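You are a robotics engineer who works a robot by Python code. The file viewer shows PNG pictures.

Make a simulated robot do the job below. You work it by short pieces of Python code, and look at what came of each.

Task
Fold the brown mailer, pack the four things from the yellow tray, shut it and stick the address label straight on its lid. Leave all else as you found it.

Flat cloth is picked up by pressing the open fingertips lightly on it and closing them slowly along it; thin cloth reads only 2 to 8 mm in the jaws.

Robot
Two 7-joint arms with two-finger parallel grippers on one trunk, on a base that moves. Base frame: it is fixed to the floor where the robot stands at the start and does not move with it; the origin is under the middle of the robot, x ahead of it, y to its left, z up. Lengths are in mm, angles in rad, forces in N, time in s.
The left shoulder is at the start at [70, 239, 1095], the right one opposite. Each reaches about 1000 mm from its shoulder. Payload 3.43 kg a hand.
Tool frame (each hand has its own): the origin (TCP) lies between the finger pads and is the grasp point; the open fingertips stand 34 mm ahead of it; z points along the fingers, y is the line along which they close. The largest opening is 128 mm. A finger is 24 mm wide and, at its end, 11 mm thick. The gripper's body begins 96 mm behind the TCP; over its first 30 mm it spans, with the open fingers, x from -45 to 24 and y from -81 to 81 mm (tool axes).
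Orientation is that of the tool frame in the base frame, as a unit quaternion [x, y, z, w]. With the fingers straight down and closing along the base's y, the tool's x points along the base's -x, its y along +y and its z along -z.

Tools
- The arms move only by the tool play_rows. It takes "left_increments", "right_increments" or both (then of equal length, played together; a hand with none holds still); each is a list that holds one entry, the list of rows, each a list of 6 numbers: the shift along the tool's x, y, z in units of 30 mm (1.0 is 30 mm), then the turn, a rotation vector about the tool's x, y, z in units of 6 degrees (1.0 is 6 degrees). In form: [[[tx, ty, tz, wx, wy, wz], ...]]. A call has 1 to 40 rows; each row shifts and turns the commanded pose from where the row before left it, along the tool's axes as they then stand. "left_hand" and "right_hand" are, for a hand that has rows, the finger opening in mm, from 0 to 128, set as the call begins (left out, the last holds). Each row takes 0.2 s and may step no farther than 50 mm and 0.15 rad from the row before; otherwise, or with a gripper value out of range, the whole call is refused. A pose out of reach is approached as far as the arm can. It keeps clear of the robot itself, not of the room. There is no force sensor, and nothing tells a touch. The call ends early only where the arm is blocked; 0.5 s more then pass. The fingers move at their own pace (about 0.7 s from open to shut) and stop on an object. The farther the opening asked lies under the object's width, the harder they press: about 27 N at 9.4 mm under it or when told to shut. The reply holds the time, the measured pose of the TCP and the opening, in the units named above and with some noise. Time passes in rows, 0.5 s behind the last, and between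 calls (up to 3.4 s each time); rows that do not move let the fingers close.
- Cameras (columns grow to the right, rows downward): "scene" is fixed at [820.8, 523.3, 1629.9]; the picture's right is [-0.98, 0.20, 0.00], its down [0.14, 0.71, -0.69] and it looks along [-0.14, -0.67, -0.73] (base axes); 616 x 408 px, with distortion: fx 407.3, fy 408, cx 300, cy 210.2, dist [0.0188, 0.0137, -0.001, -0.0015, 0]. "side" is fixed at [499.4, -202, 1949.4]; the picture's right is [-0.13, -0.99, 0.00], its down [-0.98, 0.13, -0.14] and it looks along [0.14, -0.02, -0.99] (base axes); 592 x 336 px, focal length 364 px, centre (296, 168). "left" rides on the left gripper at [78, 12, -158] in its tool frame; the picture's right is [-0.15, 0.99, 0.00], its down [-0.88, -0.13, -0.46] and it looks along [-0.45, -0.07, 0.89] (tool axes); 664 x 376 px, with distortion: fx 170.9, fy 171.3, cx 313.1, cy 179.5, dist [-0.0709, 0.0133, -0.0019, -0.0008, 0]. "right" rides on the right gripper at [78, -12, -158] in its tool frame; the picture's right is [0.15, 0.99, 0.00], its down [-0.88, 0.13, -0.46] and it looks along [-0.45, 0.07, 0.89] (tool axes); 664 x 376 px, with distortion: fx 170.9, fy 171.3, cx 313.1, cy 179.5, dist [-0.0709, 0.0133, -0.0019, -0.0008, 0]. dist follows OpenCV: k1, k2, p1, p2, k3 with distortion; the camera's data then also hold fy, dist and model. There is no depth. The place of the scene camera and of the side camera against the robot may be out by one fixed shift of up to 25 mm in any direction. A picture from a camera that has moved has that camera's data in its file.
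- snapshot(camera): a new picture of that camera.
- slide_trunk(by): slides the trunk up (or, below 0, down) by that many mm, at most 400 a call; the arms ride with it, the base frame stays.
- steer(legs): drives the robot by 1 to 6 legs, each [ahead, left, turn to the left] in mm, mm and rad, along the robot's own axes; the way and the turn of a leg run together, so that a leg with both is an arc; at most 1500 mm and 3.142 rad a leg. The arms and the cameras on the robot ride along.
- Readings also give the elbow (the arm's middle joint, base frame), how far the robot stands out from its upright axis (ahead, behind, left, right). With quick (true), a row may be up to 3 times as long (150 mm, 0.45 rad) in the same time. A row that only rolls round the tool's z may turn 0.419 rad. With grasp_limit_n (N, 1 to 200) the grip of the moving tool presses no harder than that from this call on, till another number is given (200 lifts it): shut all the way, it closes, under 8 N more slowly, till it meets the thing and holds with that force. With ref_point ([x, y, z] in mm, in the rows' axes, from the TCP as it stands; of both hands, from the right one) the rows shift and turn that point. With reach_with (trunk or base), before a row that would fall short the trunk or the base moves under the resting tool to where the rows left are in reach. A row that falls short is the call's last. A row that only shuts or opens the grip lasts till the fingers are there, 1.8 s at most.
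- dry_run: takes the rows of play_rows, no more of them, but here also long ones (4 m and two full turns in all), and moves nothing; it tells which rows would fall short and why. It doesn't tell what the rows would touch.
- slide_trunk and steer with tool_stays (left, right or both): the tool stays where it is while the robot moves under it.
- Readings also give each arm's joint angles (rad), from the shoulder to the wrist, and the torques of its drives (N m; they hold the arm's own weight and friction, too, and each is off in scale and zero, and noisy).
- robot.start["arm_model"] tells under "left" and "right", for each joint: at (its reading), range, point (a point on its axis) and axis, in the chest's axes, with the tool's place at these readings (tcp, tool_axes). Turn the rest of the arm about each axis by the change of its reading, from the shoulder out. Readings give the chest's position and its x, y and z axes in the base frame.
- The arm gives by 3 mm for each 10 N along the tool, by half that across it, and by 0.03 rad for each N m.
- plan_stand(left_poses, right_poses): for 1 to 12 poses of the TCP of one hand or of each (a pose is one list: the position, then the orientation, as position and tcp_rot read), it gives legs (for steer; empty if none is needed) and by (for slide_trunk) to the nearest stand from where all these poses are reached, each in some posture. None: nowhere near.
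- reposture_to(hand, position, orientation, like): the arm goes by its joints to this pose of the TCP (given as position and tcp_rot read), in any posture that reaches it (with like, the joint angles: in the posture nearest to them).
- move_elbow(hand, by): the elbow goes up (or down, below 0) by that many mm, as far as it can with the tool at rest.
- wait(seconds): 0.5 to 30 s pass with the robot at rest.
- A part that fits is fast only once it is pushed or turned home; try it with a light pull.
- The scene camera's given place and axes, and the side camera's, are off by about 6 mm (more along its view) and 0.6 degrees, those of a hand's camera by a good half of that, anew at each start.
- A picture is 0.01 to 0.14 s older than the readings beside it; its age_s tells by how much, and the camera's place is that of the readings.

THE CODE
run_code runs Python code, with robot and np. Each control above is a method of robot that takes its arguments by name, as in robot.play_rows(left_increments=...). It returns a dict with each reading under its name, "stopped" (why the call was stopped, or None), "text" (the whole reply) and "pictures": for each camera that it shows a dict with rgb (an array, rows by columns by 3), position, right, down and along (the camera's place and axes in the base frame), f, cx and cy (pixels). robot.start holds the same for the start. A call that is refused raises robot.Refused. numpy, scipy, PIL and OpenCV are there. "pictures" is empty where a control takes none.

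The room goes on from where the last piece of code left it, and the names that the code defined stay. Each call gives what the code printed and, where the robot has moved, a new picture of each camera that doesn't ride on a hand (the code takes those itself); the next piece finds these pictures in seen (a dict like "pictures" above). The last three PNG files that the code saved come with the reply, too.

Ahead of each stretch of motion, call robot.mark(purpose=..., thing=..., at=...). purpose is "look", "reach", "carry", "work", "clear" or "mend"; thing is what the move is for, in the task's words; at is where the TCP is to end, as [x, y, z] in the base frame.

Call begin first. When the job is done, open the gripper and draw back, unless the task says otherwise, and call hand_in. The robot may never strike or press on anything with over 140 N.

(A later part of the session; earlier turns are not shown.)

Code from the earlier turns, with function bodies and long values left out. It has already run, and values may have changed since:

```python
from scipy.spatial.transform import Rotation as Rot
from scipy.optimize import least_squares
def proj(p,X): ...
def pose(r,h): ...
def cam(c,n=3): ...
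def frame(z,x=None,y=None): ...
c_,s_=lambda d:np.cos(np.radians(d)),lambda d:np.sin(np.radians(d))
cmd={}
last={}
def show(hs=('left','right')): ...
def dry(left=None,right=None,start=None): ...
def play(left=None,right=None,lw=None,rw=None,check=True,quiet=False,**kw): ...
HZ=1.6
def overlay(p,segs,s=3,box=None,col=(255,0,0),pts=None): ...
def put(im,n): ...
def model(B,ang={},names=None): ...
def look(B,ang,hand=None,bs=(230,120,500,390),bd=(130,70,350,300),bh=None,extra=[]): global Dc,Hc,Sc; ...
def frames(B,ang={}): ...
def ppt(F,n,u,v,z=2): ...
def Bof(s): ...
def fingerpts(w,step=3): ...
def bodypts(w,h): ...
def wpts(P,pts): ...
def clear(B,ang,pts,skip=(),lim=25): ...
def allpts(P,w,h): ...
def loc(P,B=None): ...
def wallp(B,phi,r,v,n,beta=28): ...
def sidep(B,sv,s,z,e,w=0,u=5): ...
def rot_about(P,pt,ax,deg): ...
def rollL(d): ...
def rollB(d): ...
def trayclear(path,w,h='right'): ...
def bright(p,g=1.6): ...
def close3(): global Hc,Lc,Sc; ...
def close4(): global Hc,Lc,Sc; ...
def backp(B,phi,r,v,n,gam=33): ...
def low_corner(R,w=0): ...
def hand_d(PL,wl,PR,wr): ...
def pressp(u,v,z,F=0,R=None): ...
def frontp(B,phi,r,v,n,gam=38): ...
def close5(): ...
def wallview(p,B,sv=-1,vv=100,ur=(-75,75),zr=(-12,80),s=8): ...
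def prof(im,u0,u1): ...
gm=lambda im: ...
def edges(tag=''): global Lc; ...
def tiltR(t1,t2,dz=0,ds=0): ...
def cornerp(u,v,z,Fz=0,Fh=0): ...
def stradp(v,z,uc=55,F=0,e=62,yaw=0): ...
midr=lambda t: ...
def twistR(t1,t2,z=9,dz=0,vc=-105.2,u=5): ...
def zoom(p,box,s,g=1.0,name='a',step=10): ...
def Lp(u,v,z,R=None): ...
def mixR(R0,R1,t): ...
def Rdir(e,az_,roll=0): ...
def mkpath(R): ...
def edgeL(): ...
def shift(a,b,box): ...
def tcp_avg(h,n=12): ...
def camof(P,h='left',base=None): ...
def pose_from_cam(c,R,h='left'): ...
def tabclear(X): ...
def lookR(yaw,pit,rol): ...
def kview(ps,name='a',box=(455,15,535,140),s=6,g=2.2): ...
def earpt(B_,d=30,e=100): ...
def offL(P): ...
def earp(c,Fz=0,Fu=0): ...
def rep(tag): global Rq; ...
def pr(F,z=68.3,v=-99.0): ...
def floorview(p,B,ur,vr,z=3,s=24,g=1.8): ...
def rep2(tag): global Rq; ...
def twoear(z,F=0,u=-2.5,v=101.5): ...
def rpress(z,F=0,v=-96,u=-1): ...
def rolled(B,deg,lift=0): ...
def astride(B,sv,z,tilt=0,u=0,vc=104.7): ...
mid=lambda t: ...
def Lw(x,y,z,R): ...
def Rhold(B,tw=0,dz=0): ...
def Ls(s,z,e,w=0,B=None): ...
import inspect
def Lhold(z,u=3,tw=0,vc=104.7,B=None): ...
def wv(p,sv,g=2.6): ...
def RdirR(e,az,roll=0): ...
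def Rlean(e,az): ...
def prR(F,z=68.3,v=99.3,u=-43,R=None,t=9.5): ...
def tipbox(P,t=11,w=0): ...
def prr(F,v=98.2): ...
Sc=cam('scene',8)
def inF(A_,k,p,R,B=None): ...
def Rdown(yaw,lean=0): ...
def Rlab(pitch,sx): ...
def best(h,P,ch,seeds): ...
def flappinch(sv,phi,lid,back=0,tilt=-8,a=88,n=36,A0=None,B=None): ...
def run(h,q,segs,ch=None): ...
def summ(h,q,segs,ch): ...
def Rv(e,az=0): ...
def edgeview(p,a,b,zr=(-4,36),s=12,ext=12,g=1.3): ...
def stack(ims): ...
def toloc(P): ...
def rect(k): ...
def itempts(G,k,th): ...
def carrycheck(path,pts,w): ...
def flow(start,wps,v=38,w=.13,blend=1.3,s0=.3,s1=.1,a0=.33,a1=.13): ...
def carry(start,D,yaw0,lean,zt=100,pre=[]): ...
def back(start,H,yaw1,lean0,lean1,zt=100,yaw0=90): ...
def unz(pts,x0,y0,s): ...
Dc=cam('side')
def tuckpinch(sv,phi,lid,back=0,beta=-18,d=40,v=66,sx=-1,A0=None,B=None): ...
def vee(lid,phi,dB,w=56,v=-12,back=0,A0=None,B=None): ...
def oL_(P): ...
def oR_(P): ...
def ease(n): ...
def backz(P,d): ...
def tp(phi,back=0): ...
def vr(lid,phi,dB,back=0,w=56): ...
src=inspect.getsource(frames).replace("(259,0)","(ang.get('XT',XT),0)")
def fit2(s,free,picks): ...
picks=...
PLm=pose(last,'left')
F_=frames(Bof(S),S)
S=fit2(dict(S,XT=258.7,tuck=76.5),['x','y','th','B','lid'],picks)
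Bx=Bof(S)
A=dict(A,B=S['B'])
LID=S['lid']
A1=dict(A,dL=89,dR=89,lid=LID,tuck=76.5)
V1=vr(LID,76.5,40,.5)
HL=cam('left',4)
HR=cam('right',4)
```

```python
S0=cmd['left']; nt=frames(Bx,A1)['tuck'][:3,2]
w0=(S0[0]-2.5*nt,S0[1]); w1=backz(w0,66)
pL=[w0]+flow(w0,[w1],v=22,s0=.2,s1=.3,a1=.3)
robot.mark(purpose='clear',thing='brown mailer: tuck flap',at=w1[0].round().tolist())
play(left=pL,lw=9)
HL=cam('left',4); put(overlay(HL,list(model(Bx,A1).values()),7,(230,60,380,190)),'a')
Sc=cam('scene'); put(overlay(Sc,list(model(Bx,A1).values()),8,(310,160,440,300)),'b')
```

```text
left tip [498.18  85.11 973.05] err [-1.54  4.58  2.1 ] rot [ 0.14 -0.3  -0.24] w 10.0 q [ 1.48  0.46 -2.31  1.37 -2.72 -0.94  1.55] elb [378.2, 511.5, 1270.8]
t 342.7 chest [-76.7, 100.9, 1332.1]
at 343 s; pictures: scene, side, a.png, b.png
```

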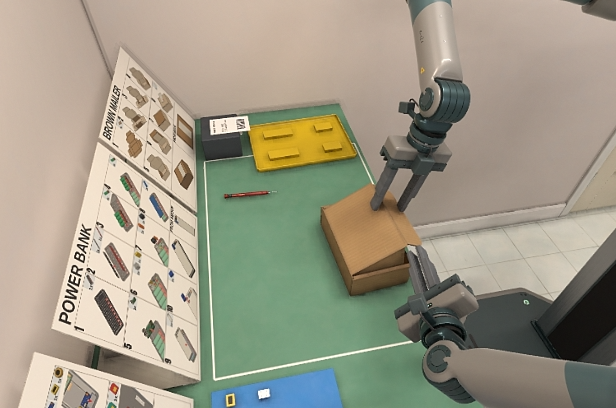

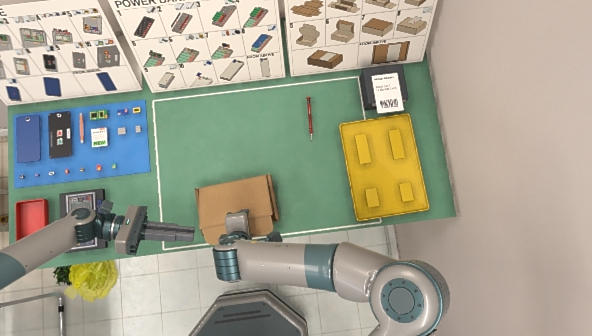

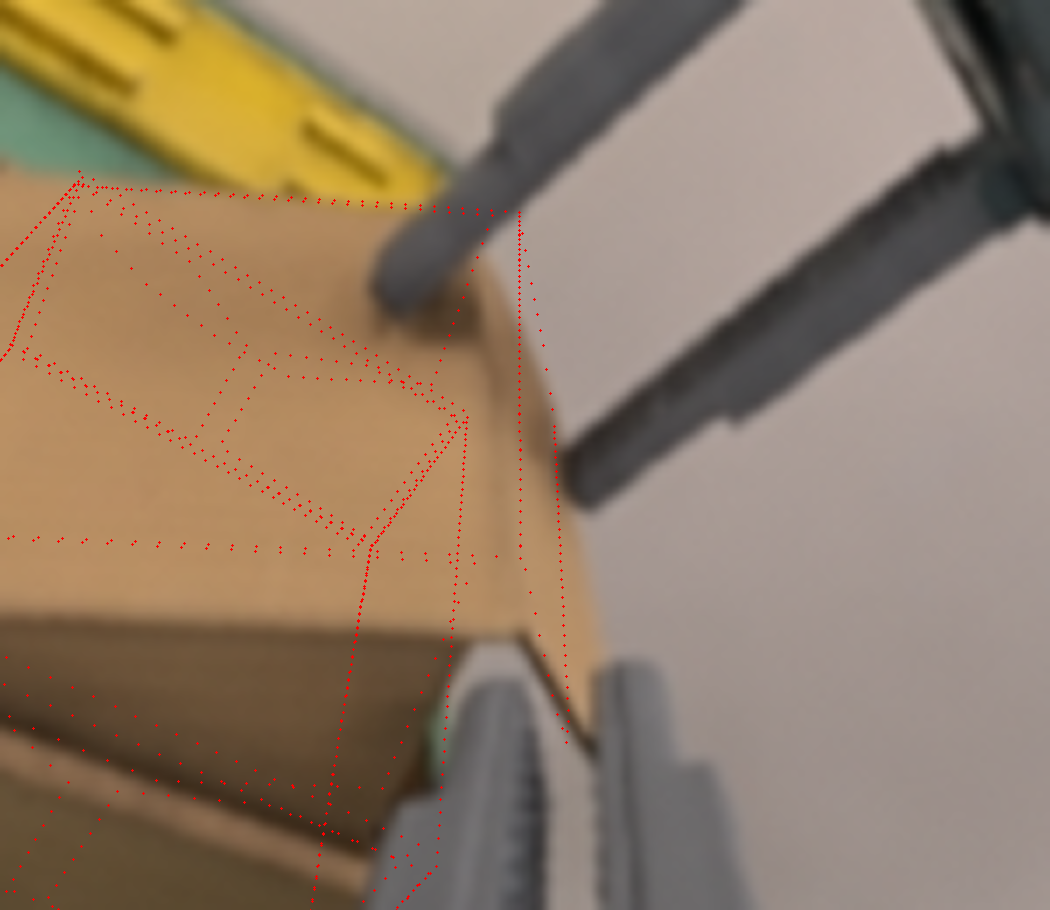

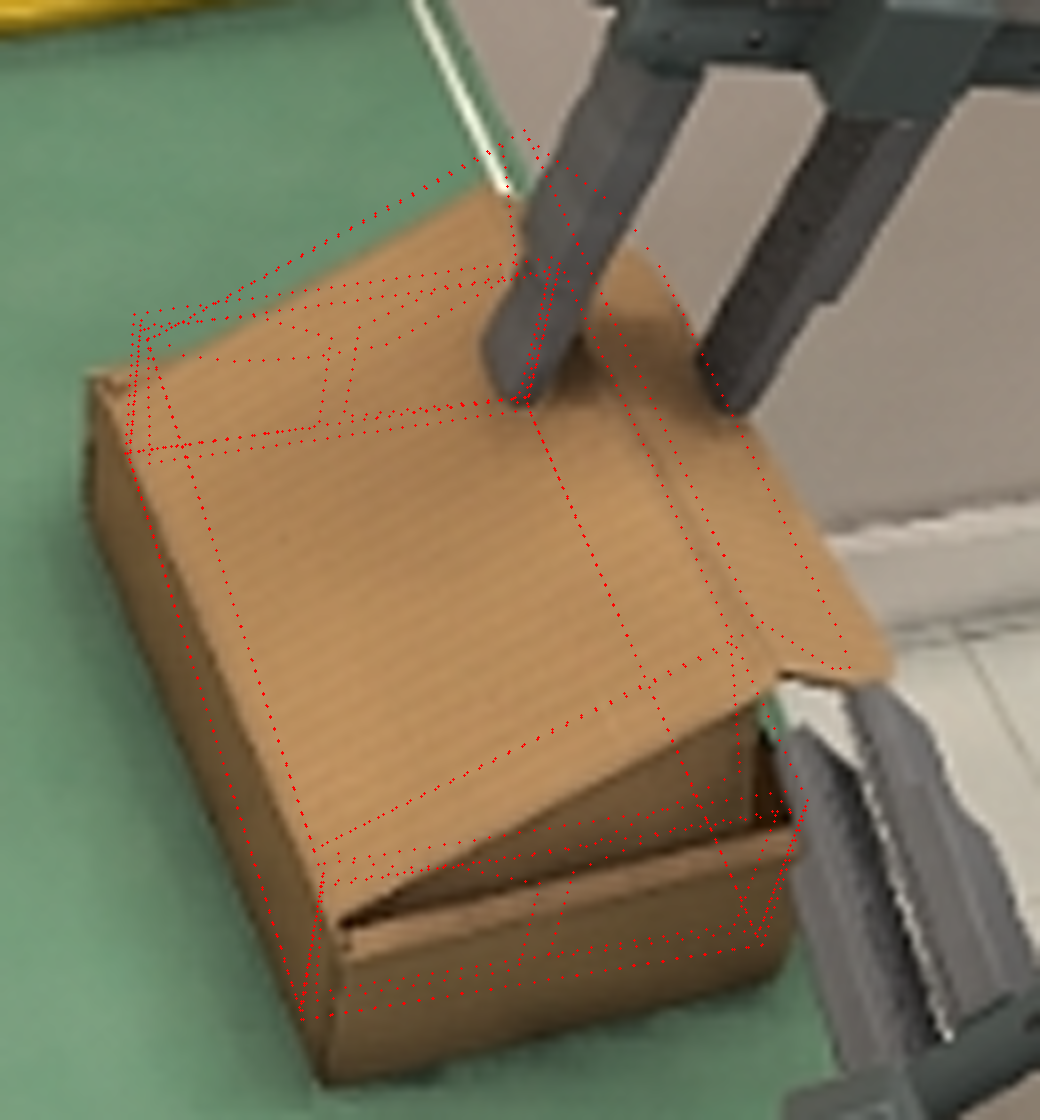

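```python
HL=cam('left',6); HR=cam('right',6); Dc=cam('side',6); Sc=cam('scene',6)
zoom(HR,(220,60,400,220),7,1.1,'a'); zoom(Dc,(185,165,295,255),11,1.1,'b'); zoom(HL,(170,60,350,230),7,1.2,'c'); show()
```

```text
left tip [498.18  85.11 973.05] err [-1.54  4.58  2.1 ] rot [ 0.14 -0.3  -0.24] w 10.0 q [ 1.48  0.46 -2.31  1.37 -2.72 -0.94  1.55] elb [378.2, 511.5, 1270.8]
right tip [509.44 -53.79 960.19] err [-2.48  0.21 -0.54] rot [0.29 0.04 0.23] w 56.7 q [ 1.78  0.55 -2.17  2.02  1.23 -1.03  0.02] elb [363.6, -338.7, 1392.2]
t 342.7 chest [-76.7, 100.9, 1332.1]
at 343 s; pictures: a.png, b.png, c.png
```

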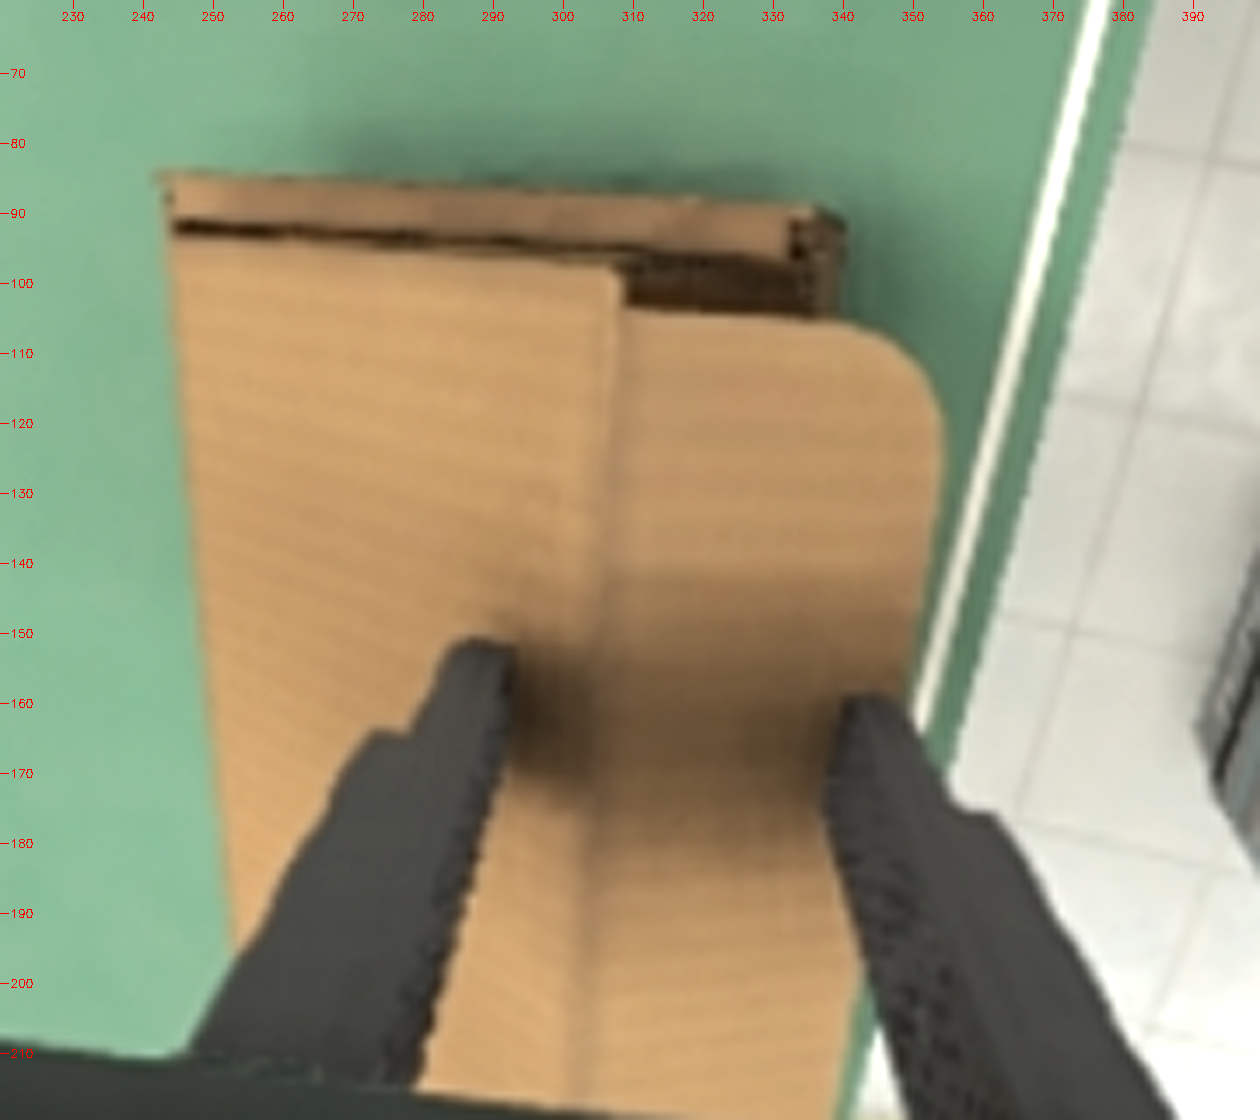

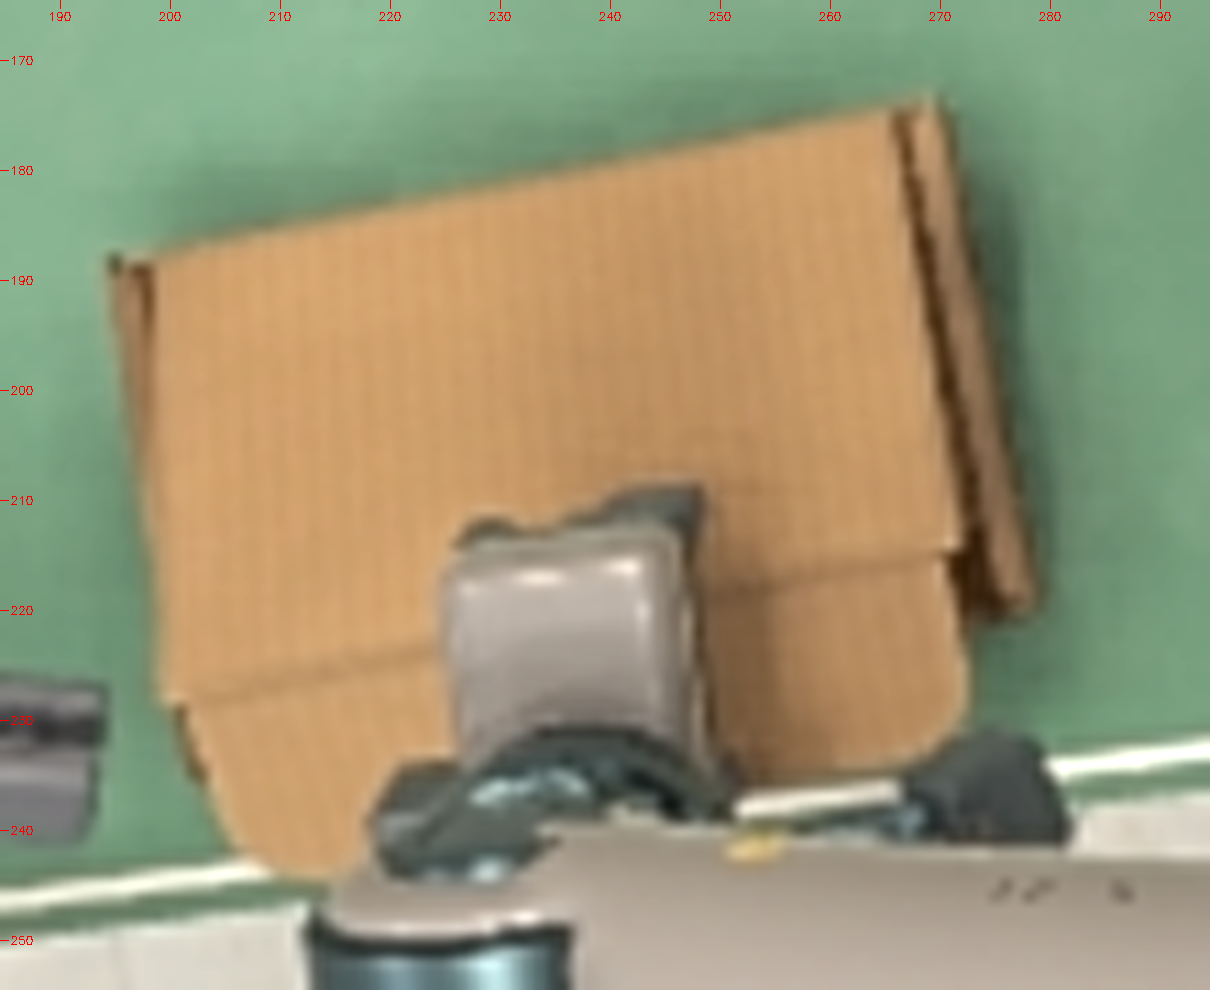

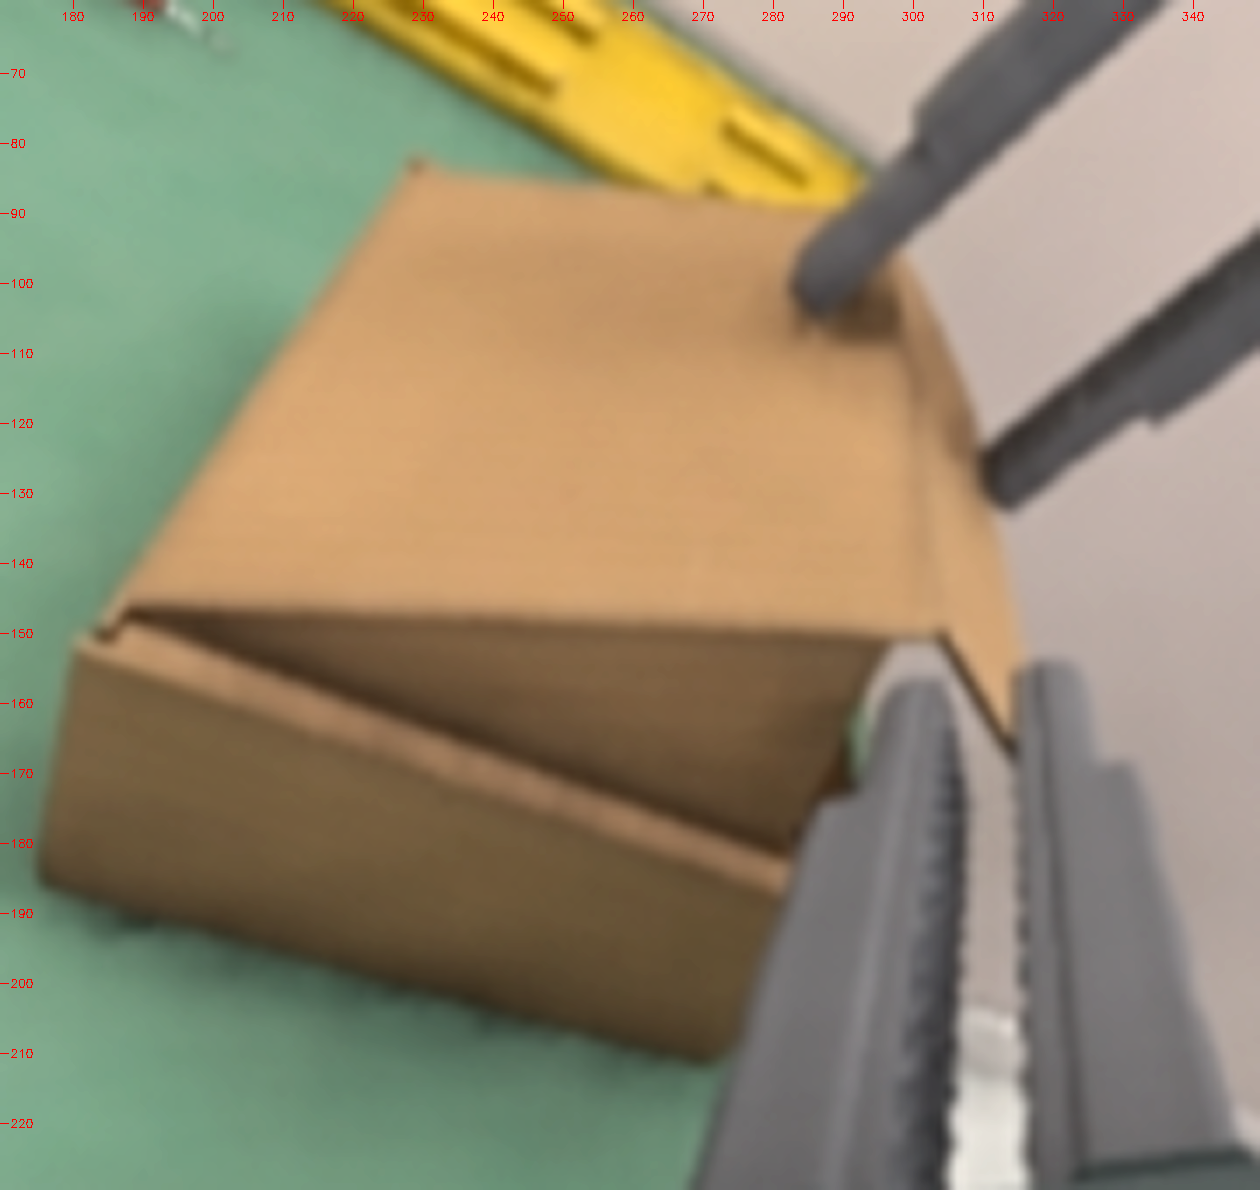

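```python
z8=lambda x,y:tuple(unz([(x,y)],310,160,8)[0])
picks=[(HR,('lid','X+1',-98),(308.7,98)),(HR,('tuck','X+0',-92.5),(308.5,103.3)),(HR,('lid',129,-97.5),(243.7,93)),(HR,('oR',66.5,-172.5),(241.5,84.2)),(HR,('oR',-66.5,-172.5),(338.5,88.7)),(HR,('tuck',316,-70),(354.5,124)),
 (HL,('lid','X+1',98),(304,150.3)),(HL,('lid',129,-97),(228.5,84.5)),(HL,('lid',129,97.5),(186,146)),(HL,('oL',66.5,172.5),(180.5,151.5)),(HL,('base',66.5,109.5),(175,185.5)),
 (Sc,('lid','X+1',98),z8(778,678)),(Sc,('lid','X+0.5',-97),z8(492,182)),(Sc,('lid',129,97.5),z8(335,918)),(Sc,('base',67.5,109.5),z8(322,1085)),(Sc,('base',-66.5,109.5),z8(778,980)),
 (Dc,('lid',129,97),(198.3,188)),(Dc,('lid',129,-97),(265.8,174.2)),(Dc,('lid','X+1',-98),(272,214.5)),(Dc,('lid','X+1',98),(199.3,228.6)),(Dc,('oR',-66.5,-172.5),(279,220)),(Dc,('tuck',316,70),(211,244.5))]
S=fit2(dict(S,x=560,y=-22,th=5,tuck=60),['x','y','th','B','lid','tuck','XT'],picks)
S=fit2(dict(S,XT=258.7),['x','y','th','B','lid','tuck'],picks)
F_=frames(Bof(S),S); PRm=pose(last,'right')
for sy in (1,-1):
    for sx in (12,-12):
        X=wpts(PRm,np.array([[sx,sy*28.3,34.]]))[0]; print(sy,sx,[np.round((np.linalg.inv(F_[k])@np.r_[X,1])[:3],1).tolist() for k in ('lid','tuck')])
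print(HZ)
```

```text
{'x': 564.9, 'y': -24.3, 'th': 3.9, 'B': 91.6, 'lid': 60.4, 'tuck': 62.9, 'XT': 258.3} 
res [[-0.1, -1.2], [0.4, -0.4], [-0.1, -0.7], [1.0, -1.5], [-2.6, -0.3], [0.0, 3.1], [-0.4, -0.2], [0.2, -0.3], [0.6, -1.0], [0.7, 0.3], [-0.4, 1.3], [1.1, 0.8], [0.4, -0.2], [-0.1, 0.4], [0.1, 1.5], [-0.1, 1.0], [-0.6, -0.4], [-0.9, 0.5], [-0.9, -0.4], [-1.5, -0.1], [-1.1, -0.2], [3.1, -0.7]]
{'x': 564.9, 'y': -24.3, 'th': 3.9, 'B': 91.4, 'lid': 60.5, 'tuck': 62.6} 
res [[-0.1, -1.2], [0.5, -0.4], [-0.2, -0.7], [1.0, -1.5], [-2.6, -0.3], [0.0, 3.2], [-0.1, -0.3], [0.1, -0.3], [0.4, -1.0], [0.7, 0.3], [-0.4, 1.3], [1.2, 0.7], [0.5, -0.3], [-0.1, 0.4], [0.1, 1.5], [-0.1, 1.0], [-0.6, -0.4], [-0.9, 0.4], [-0.9, -0.3], [-1.5, -0.1], [-1.1, -0.2], [3.0, -0.7]]
1 12 [[281.0, -35.5, 37.4], [300.8, -35.5, -1.7]]
1 -12 [[279.5, -11.6, 36.5], [299.2, -11.6, -0.8]]
-1 12 [[239.5, -39.7, -0.8], [247.7, -39.7, 17.5]]
-1 -12 [[238.0, -15.8, -1.8], [246.2, -15.8, 18.4]]
1.6
at 343 s; pictures: none, as the robot has not moved
```

```python
Bx=Bof(S); A=dict(A,B=S['B']); LID=S['lid']; A1=dict(A,dL=89,dR=89,lid=LID,tuck=S['tuck'])
def Rb(e,az): return frame([s_(az)*c_(e),-c_(az)*c_(e),-s_(e)],x=[0,0,1])
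def brace(e,az,v=-8,z=40,gap=1.0):
    R=Rb(e,az); lo,hi=60,110
    for _ in range(14):
        u=(lo+hi)/2; P=Lp(u,v,z,R); d=min(clear(Bx,A1,wpts(P,fingerpts(0,1)),lim=99)[k] for k in ('B','lid'))
        X=(wpts(P,fingerpts(0,1))-Bx[0])@Bx[1]; ins=(X[X[:,2]<66,0].min()<65.5)
        if ins or d<1.5+gap: lo=u
        else: hi=u
    return P
qL=np.array(last['left_joint angles']); PRm=pose(last,'right')
for e,az in ((60,20),(50,12),(45,8),(35,3),(55,0),(70,30)):
    P=brace(e,az); S0=cmd['left']
    p=flow(S0,[(backz(S0,15)[0]+[10,0,12],S0[1]),Lp(40,150,125,mixR(Bx[1].T@S0[1],Rb(e,az),.6)),Lp(toloc(P)[0]+14,20,85,Rb(e,az)),P],v=28,s1=.15,a1=.25)
    print(e,az,toloc(P),len(p),dry(left=p)[:200],hand_d(P,0,PRm,57)[0],hand_d(P,0,vee(LID-4,106,32,v=-22),57)[0],summ('left',qL,[p],last['chest position']),clear(Bx,A1,wpts(P,bodypts(0,'left')),lim=40))
```

```text
60 20 [87.4 -8.  40. ] 15 left hand would fall short: row 8, 10, 12 (row 8: joint 3, 5 at its end (1 is at the shoulder); short by 8.0 mm and 0.052 rad; another posture of the arm reaches the last pose; with reach_with the rob 48.9 24.0 (array([ 1.73, -0.2 , -2.57,  1.12, -2.86, -0.32,  2.  ]), '0.00!/239') {'lid': 38.1}
50 12 [91.4 -8.  40. ] 15 every row is in reach 74.6 37.4 (array([ 1.61, -0.06, -2.57,  1.07, -2.83, -0.34,  1.58]), '0.00!/299') {'lid': 28.2, 'dL': 34.0}
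45 8 [90. -8. 40.] 14 every row is in reach 86.9 51.2 (array([ 1.57, -0.03, -2.57,  1.03, -2.65, -0.42,  1.32]), '0.00/313') {'lid': 21.9, 'dL': 23.3, 'oL': 39.5}
35 3 [87.3 -8.  40. ] 14 every row is in reach 105.4 71.6 (array([ 1.46,  0.04, -2.48,  0.93, -2.57, -0.59,  1.08]), '0.09/338') {'B': 26.2, 'eBL': 27.8, 'lid': 14.4, 'dL': 14.7, 'oL': 23.9, 'iL': 29.4}
55 0 [79.2 -8.  40. ] 15 left hand would fall short: row 9, 11 (row 9: joint 3, 5 at its end (1 is at the shoulder); short by 17.0 mm and 0.07 rad; another posture of the arm reaches the last pose; with reach_with the robot l 77.4 28.0 (array([ 1.62, -0.13, -2.57,  0.93, -2.86, -0.58,  1.58]), '0.00!/270') {'lid': 39.3}
70 30 [87.8 -8.  40. ] 16 left hand would fall short: row 7, 8, 9, 10, 11, 12 (row 7: joint 3, 5 at its end (1 is at the shoulder); short by 15.0 mm and 0.122 rad; another posture of the arm reaches the last pose; with reach_w 40.2 6.6 (array([ 1.82, -0.35, -2.57,  1.08, -2.86, -0.48,  2.42]), '0.00!/180') {}
at 343 s; pictures: scene, side
```

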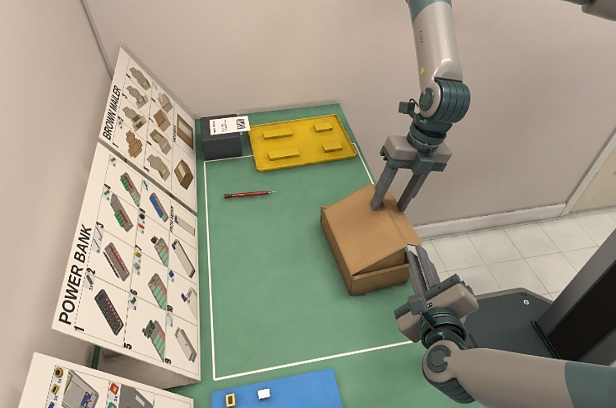

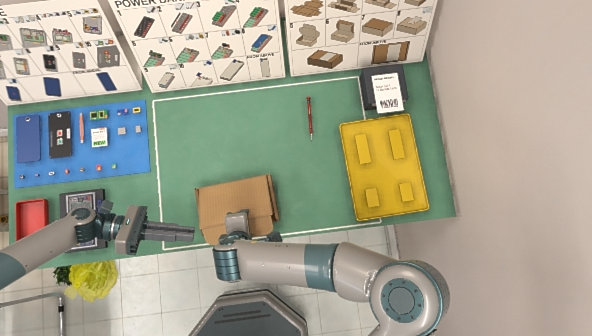

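```python
dL_=np.array([1.5,-3.5,-2.0])
Rq=Rb(40,0); Pb=oL_(Lp(77.8,-20,50,Rq)); S0=cmd['left']
p=flow(S0,[(backz(S0,14)[0]+[12,0,14],S0[1]),Lp(45,135,120,mixR(Bx[1].T@S0[1],Rq,.7)),Lp(92,30,92,Rq),oL_(Lp(86,-19,51,Rq)),Pb],v=28,s1=.08,a1=.2,blend=1.1)
print(len(p),dry(left=p),summ('left',qL,[p],last['chest position']),hand_d(Pb,0,vee(LID-5,106,32,v=-22),57))
for P in p: print(toloc(P).tolist(),clear(Bx,A1,allpts(P,4,'left'),lim=22))
print(clear(Bx,dict(A1,lid=LID-6),wpts(Pb,bodypts(0,'left')),lim=40))
```

```text
15 every row is in reach (array([ 1.52, -0.03, -2.55,  0.92, -2.63, -0.6 ,  1.2 ]), '0.01/307') (np.float64(53.4), array([ 50.,  50., 240.]))
[-50.1, 114.9, 130.7] {'lid': 16.8, 'dL': 17.3}
[-32.9, 122.6, 137.2] {}
[-14.5, 125.4, 132.8] {}
[4.2, 128.4, 128.5] {}
[23.2, 131.4, 124.4] {}
[42.7, 131.8, 119.9] {}
[56.5, 109.2, 113.0] {}
[67.5, 84.6, 106.4] {}
[78.5, 59.9, 99.9] {}
[88.9, 35.3, 92.7] {'B': 22.0, 'lid': 22.0}
[90.5, 13.4, 78.4] {'B': 13.4, 'lid': 13.4}
[89.0, -3.2, 64.9] {'B': 10.8, 'lid': 11.1}
[87.1, -15.4, 54.9] {'B': 8.7, 'lid': 9.2}
[83.8, -22.7, 48.8] {'B': 4.0, 'lid': 3.4}
[79.1, -23.6, 48.0] {'B': 0.5, 'lid': 0.5}
{'B': 35.9, 'eBL': 38.4, 'lid': 15.1, 'dL': 16.7, 'oL': 35.8, 'iL': 36.3}
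at 343 s; pictures: scene, side
```

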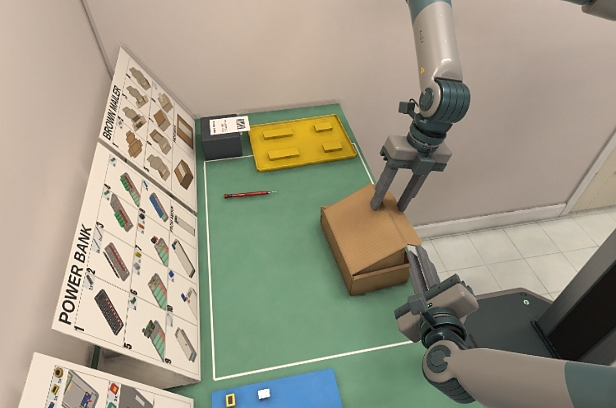

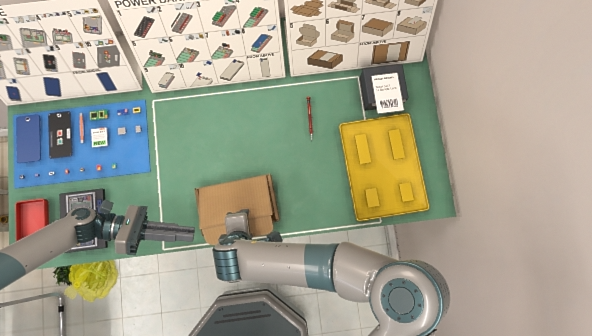

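```python
robot.mark(purpose='reach',thing='brown mailer: back wall (to steady it)',at=Pb[0].round().tolist())
play(left=p,lw=0,grasp_limit_n=200); show(['right'])
look(Bx,A1,'left',bs=(290,140,460,330),bd=(150,130,310,260),bh=(170,40,470,240))
```

```text
left tip [645.44 -40.95 899.4 ] err [0.09 1.48 2.75] rot [ 0.1   0.01 -0.06] w 0.2 q [ 1.51  0.01 -2.45  0.95 -2.8  -0.56  1.28] elb [412.2, 325.1, 1282.9]
t 346.0 chest [-76.2, 100.1, 1335.2]
right tip [507.54 -54.49 961.49] err [-4.38 -0.49  0.76] rot [0.29 0.04 0.23] w 56.7 q [ 1.77  0.55 -2.18  2.02  1.22 -1.03  0.02] elb [362.3, -338.0, 1389.8]
t 346.0 chest [-76.2, 100.1, 1335.2]
at 346 s; pictures: scene, side, a.png, b.png, c.png
```

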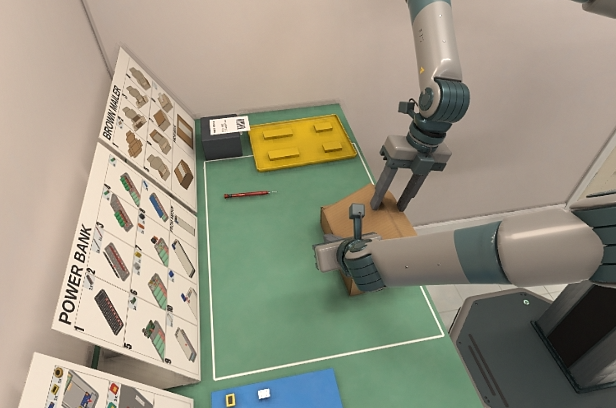

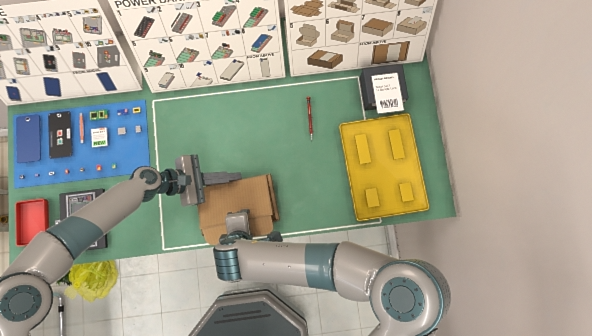

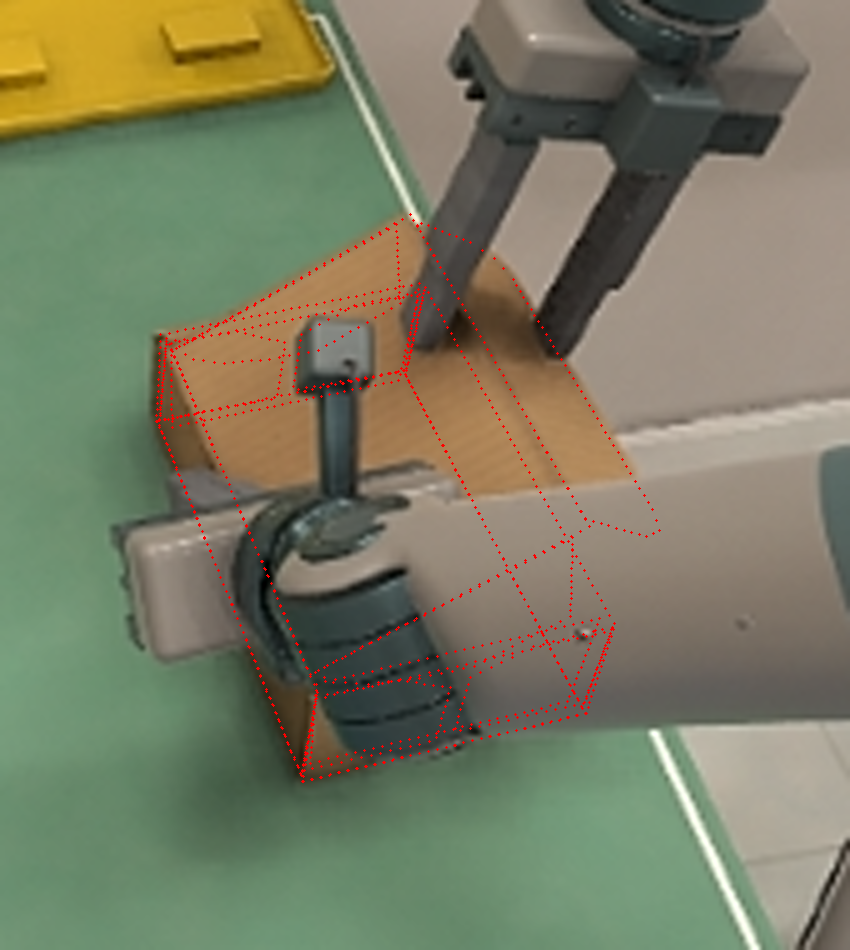

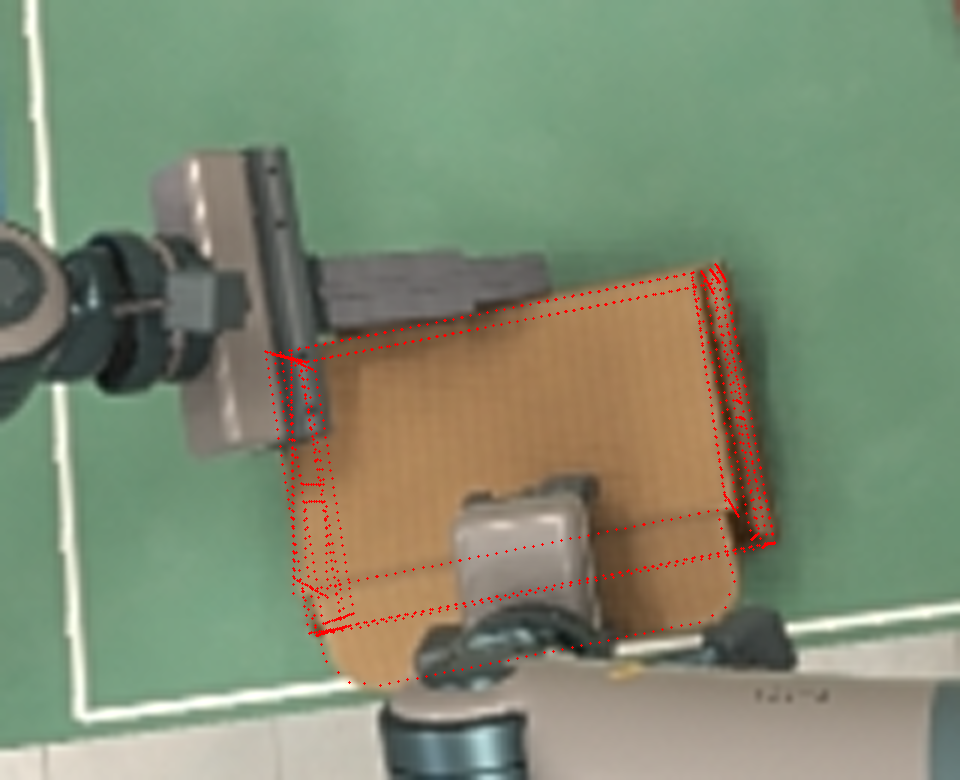

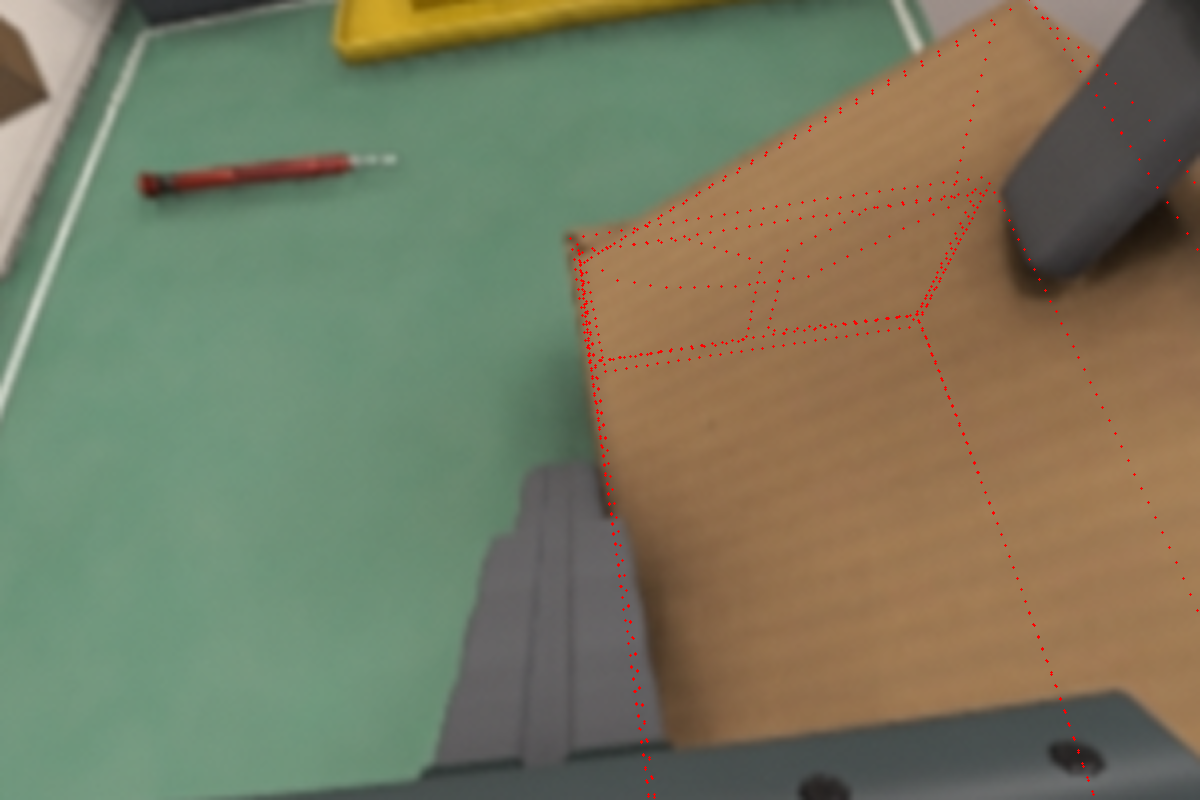

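```python
dR_=np.array([3.6,.3,0])
def vq(th,phi,dB,Bw=89.5,back=0,w=56.5): return oR_(vee(180-Bw-th,phi,dB,w=w,v=-23,back=back,A0=dict(A,B=Bw)))
V0=vq(28.1,62.6,41,91.4); print(toloc(V0),toloc(cmd['right']),np.degrees(Rot.from_matrix(V0[1].T@cmd['right'][1]).as_rotvec()).round(1))
E=ease(8); p=[]
for t in E:
    P=vq(28.1+5.4*t,62.6+27.4*t,41-3.5*t,91.4-1.9*min(1,2*t)); k=max(0,1-2.5*t)
    p.append((P[0]+k*(cmd['right'][0]-V0[0]),mixR(P[1],P[1]@V0[1].T@cmd['right'][1],k)))
print([toloc(P).tolist() for P in p],hand_d(pose(last,'left'),0,p[-1],57))
robot.mark(purpose='work',thing='brown mailer: tuck flap',at=p[-1][0].round().tolist())
play(right=p); show(['left'])
A1=dict(A,B=89.5,dL=89,dR=89,lid=180-89.5-33.5,tuck=90)
look(Bx,A1,'right',bs=(290,140,460,330),bd=(150,130,310,260),bh=(170,40,470,240))
```

```text
[-52.5 -22.9 109.9] [-54.9 -26.2 112. ] [1.5 1.1 4.4]
[[-53.4, -25.8, 111.8], [-50.4, -24.9, 111.3], [-45.6, -23.5, 110.5], [-41.4, -22.9, 110.3], [-38.1, -22.9, 110.4], [-34.7, -22.9, 110.4], [-32.4, -22.9, 110.5], [-31.3, -22.9, 110.5]] (np.float64(63.3), array([62.,  9., 93.]))
right tip [528.79 -51.54 958.2 ] err [-6.27 -2.07 -0.93] rot [-0.31  0.37  0.31] w 57.3 q [ 1.77  0.52 -2.16  1.88  1.4  -1.   -0.24] elb [372.9, -326.2, 1391.7]
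t 348.0 chest [-76.5, 99.8, 1335.2]
left tip [645.67 -40.91 899.45] err [0.29 1.48 2.85] rot [ 0.21 -0.1  -0.1 ] w 0.2 q [ 1.51  0.01 -2.45  0.95 -2.8  -0.56  1.28] elb [411.8, 324.8, 1284.1]
t 348.0 chest [-76.5, 99.8, 1335.2]
at 348 s; pictures: scene, side, a.png, b.png, c.png
```

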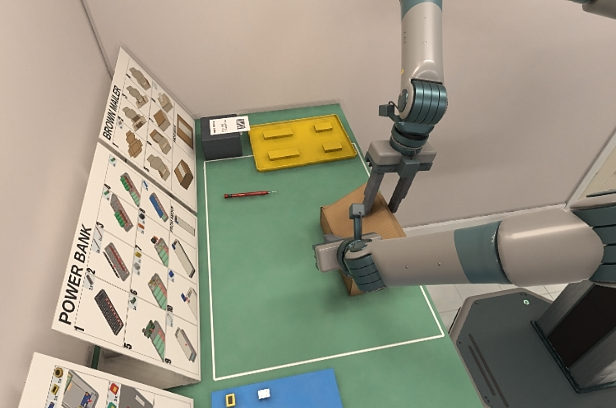

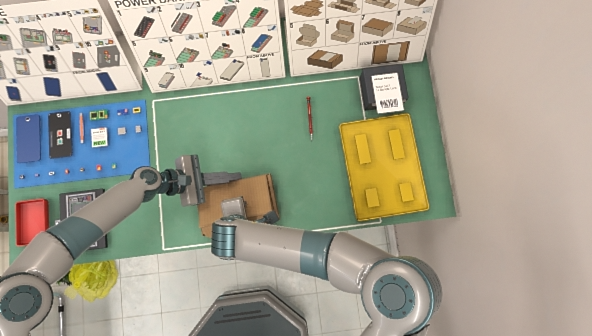

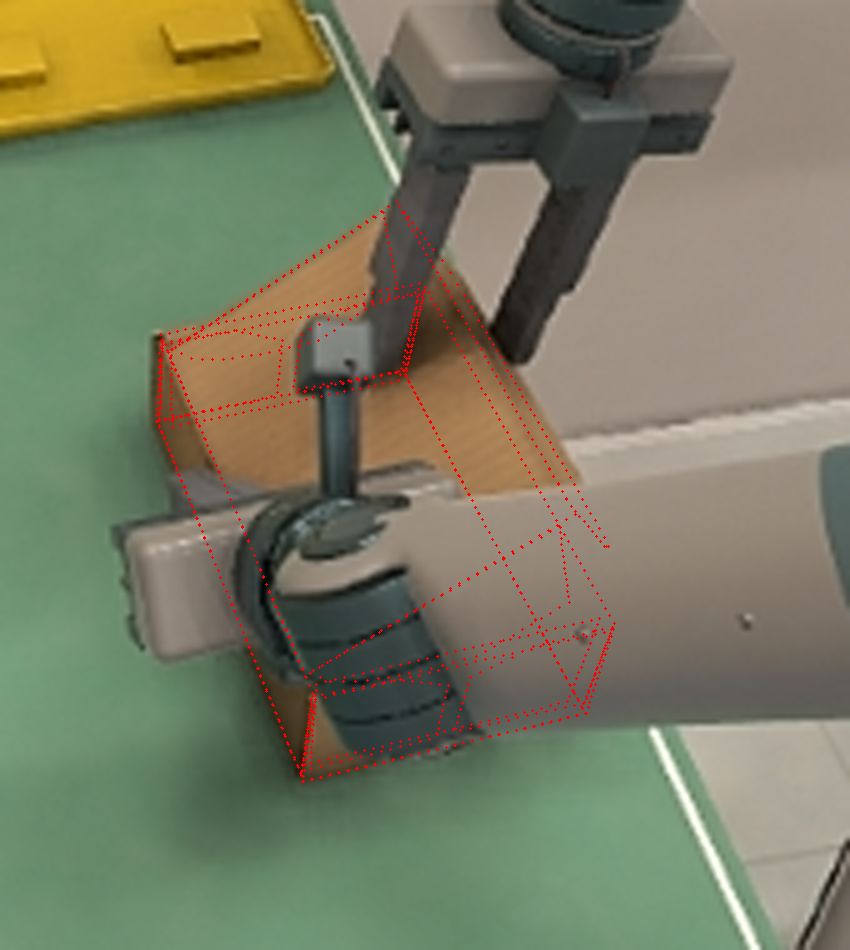

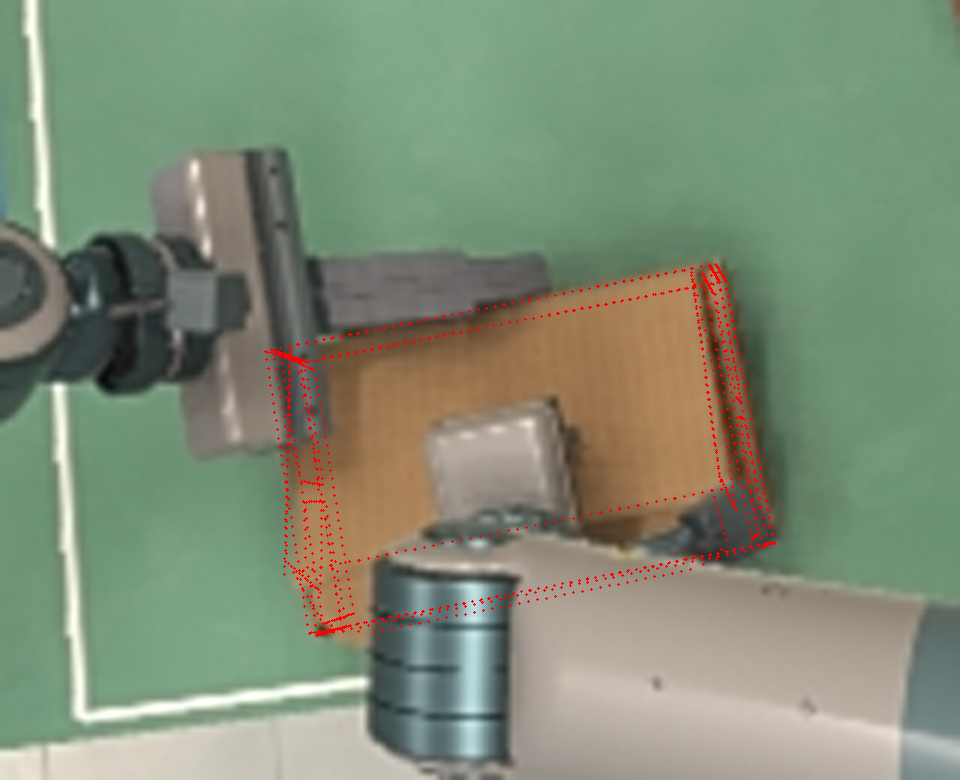

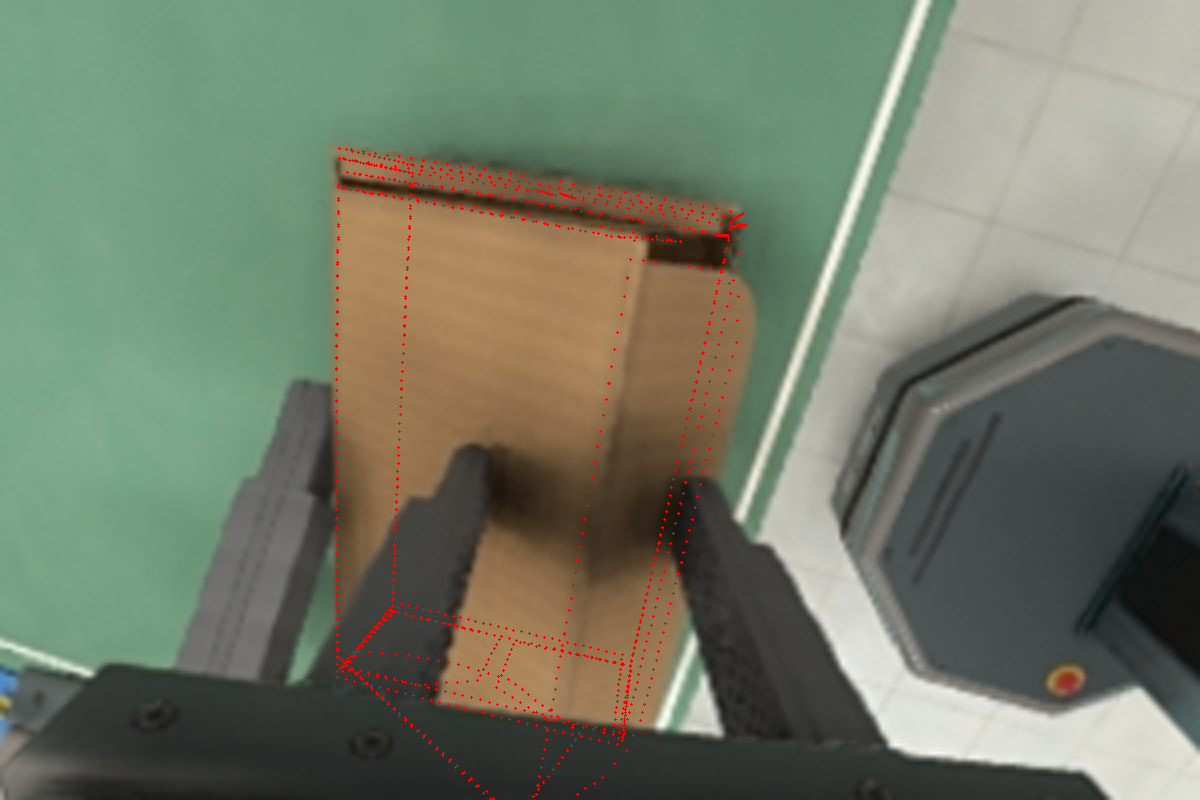

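```python
HR=cam('right',6); HL=cam('left',6)
zoom(HR,(240,65,380,135),10,1.2,'a',5); zoom(HL,(290,0,560,160),5,1.2,'b')
```

```text
at 348 s; pictures: a.png, b.png
```

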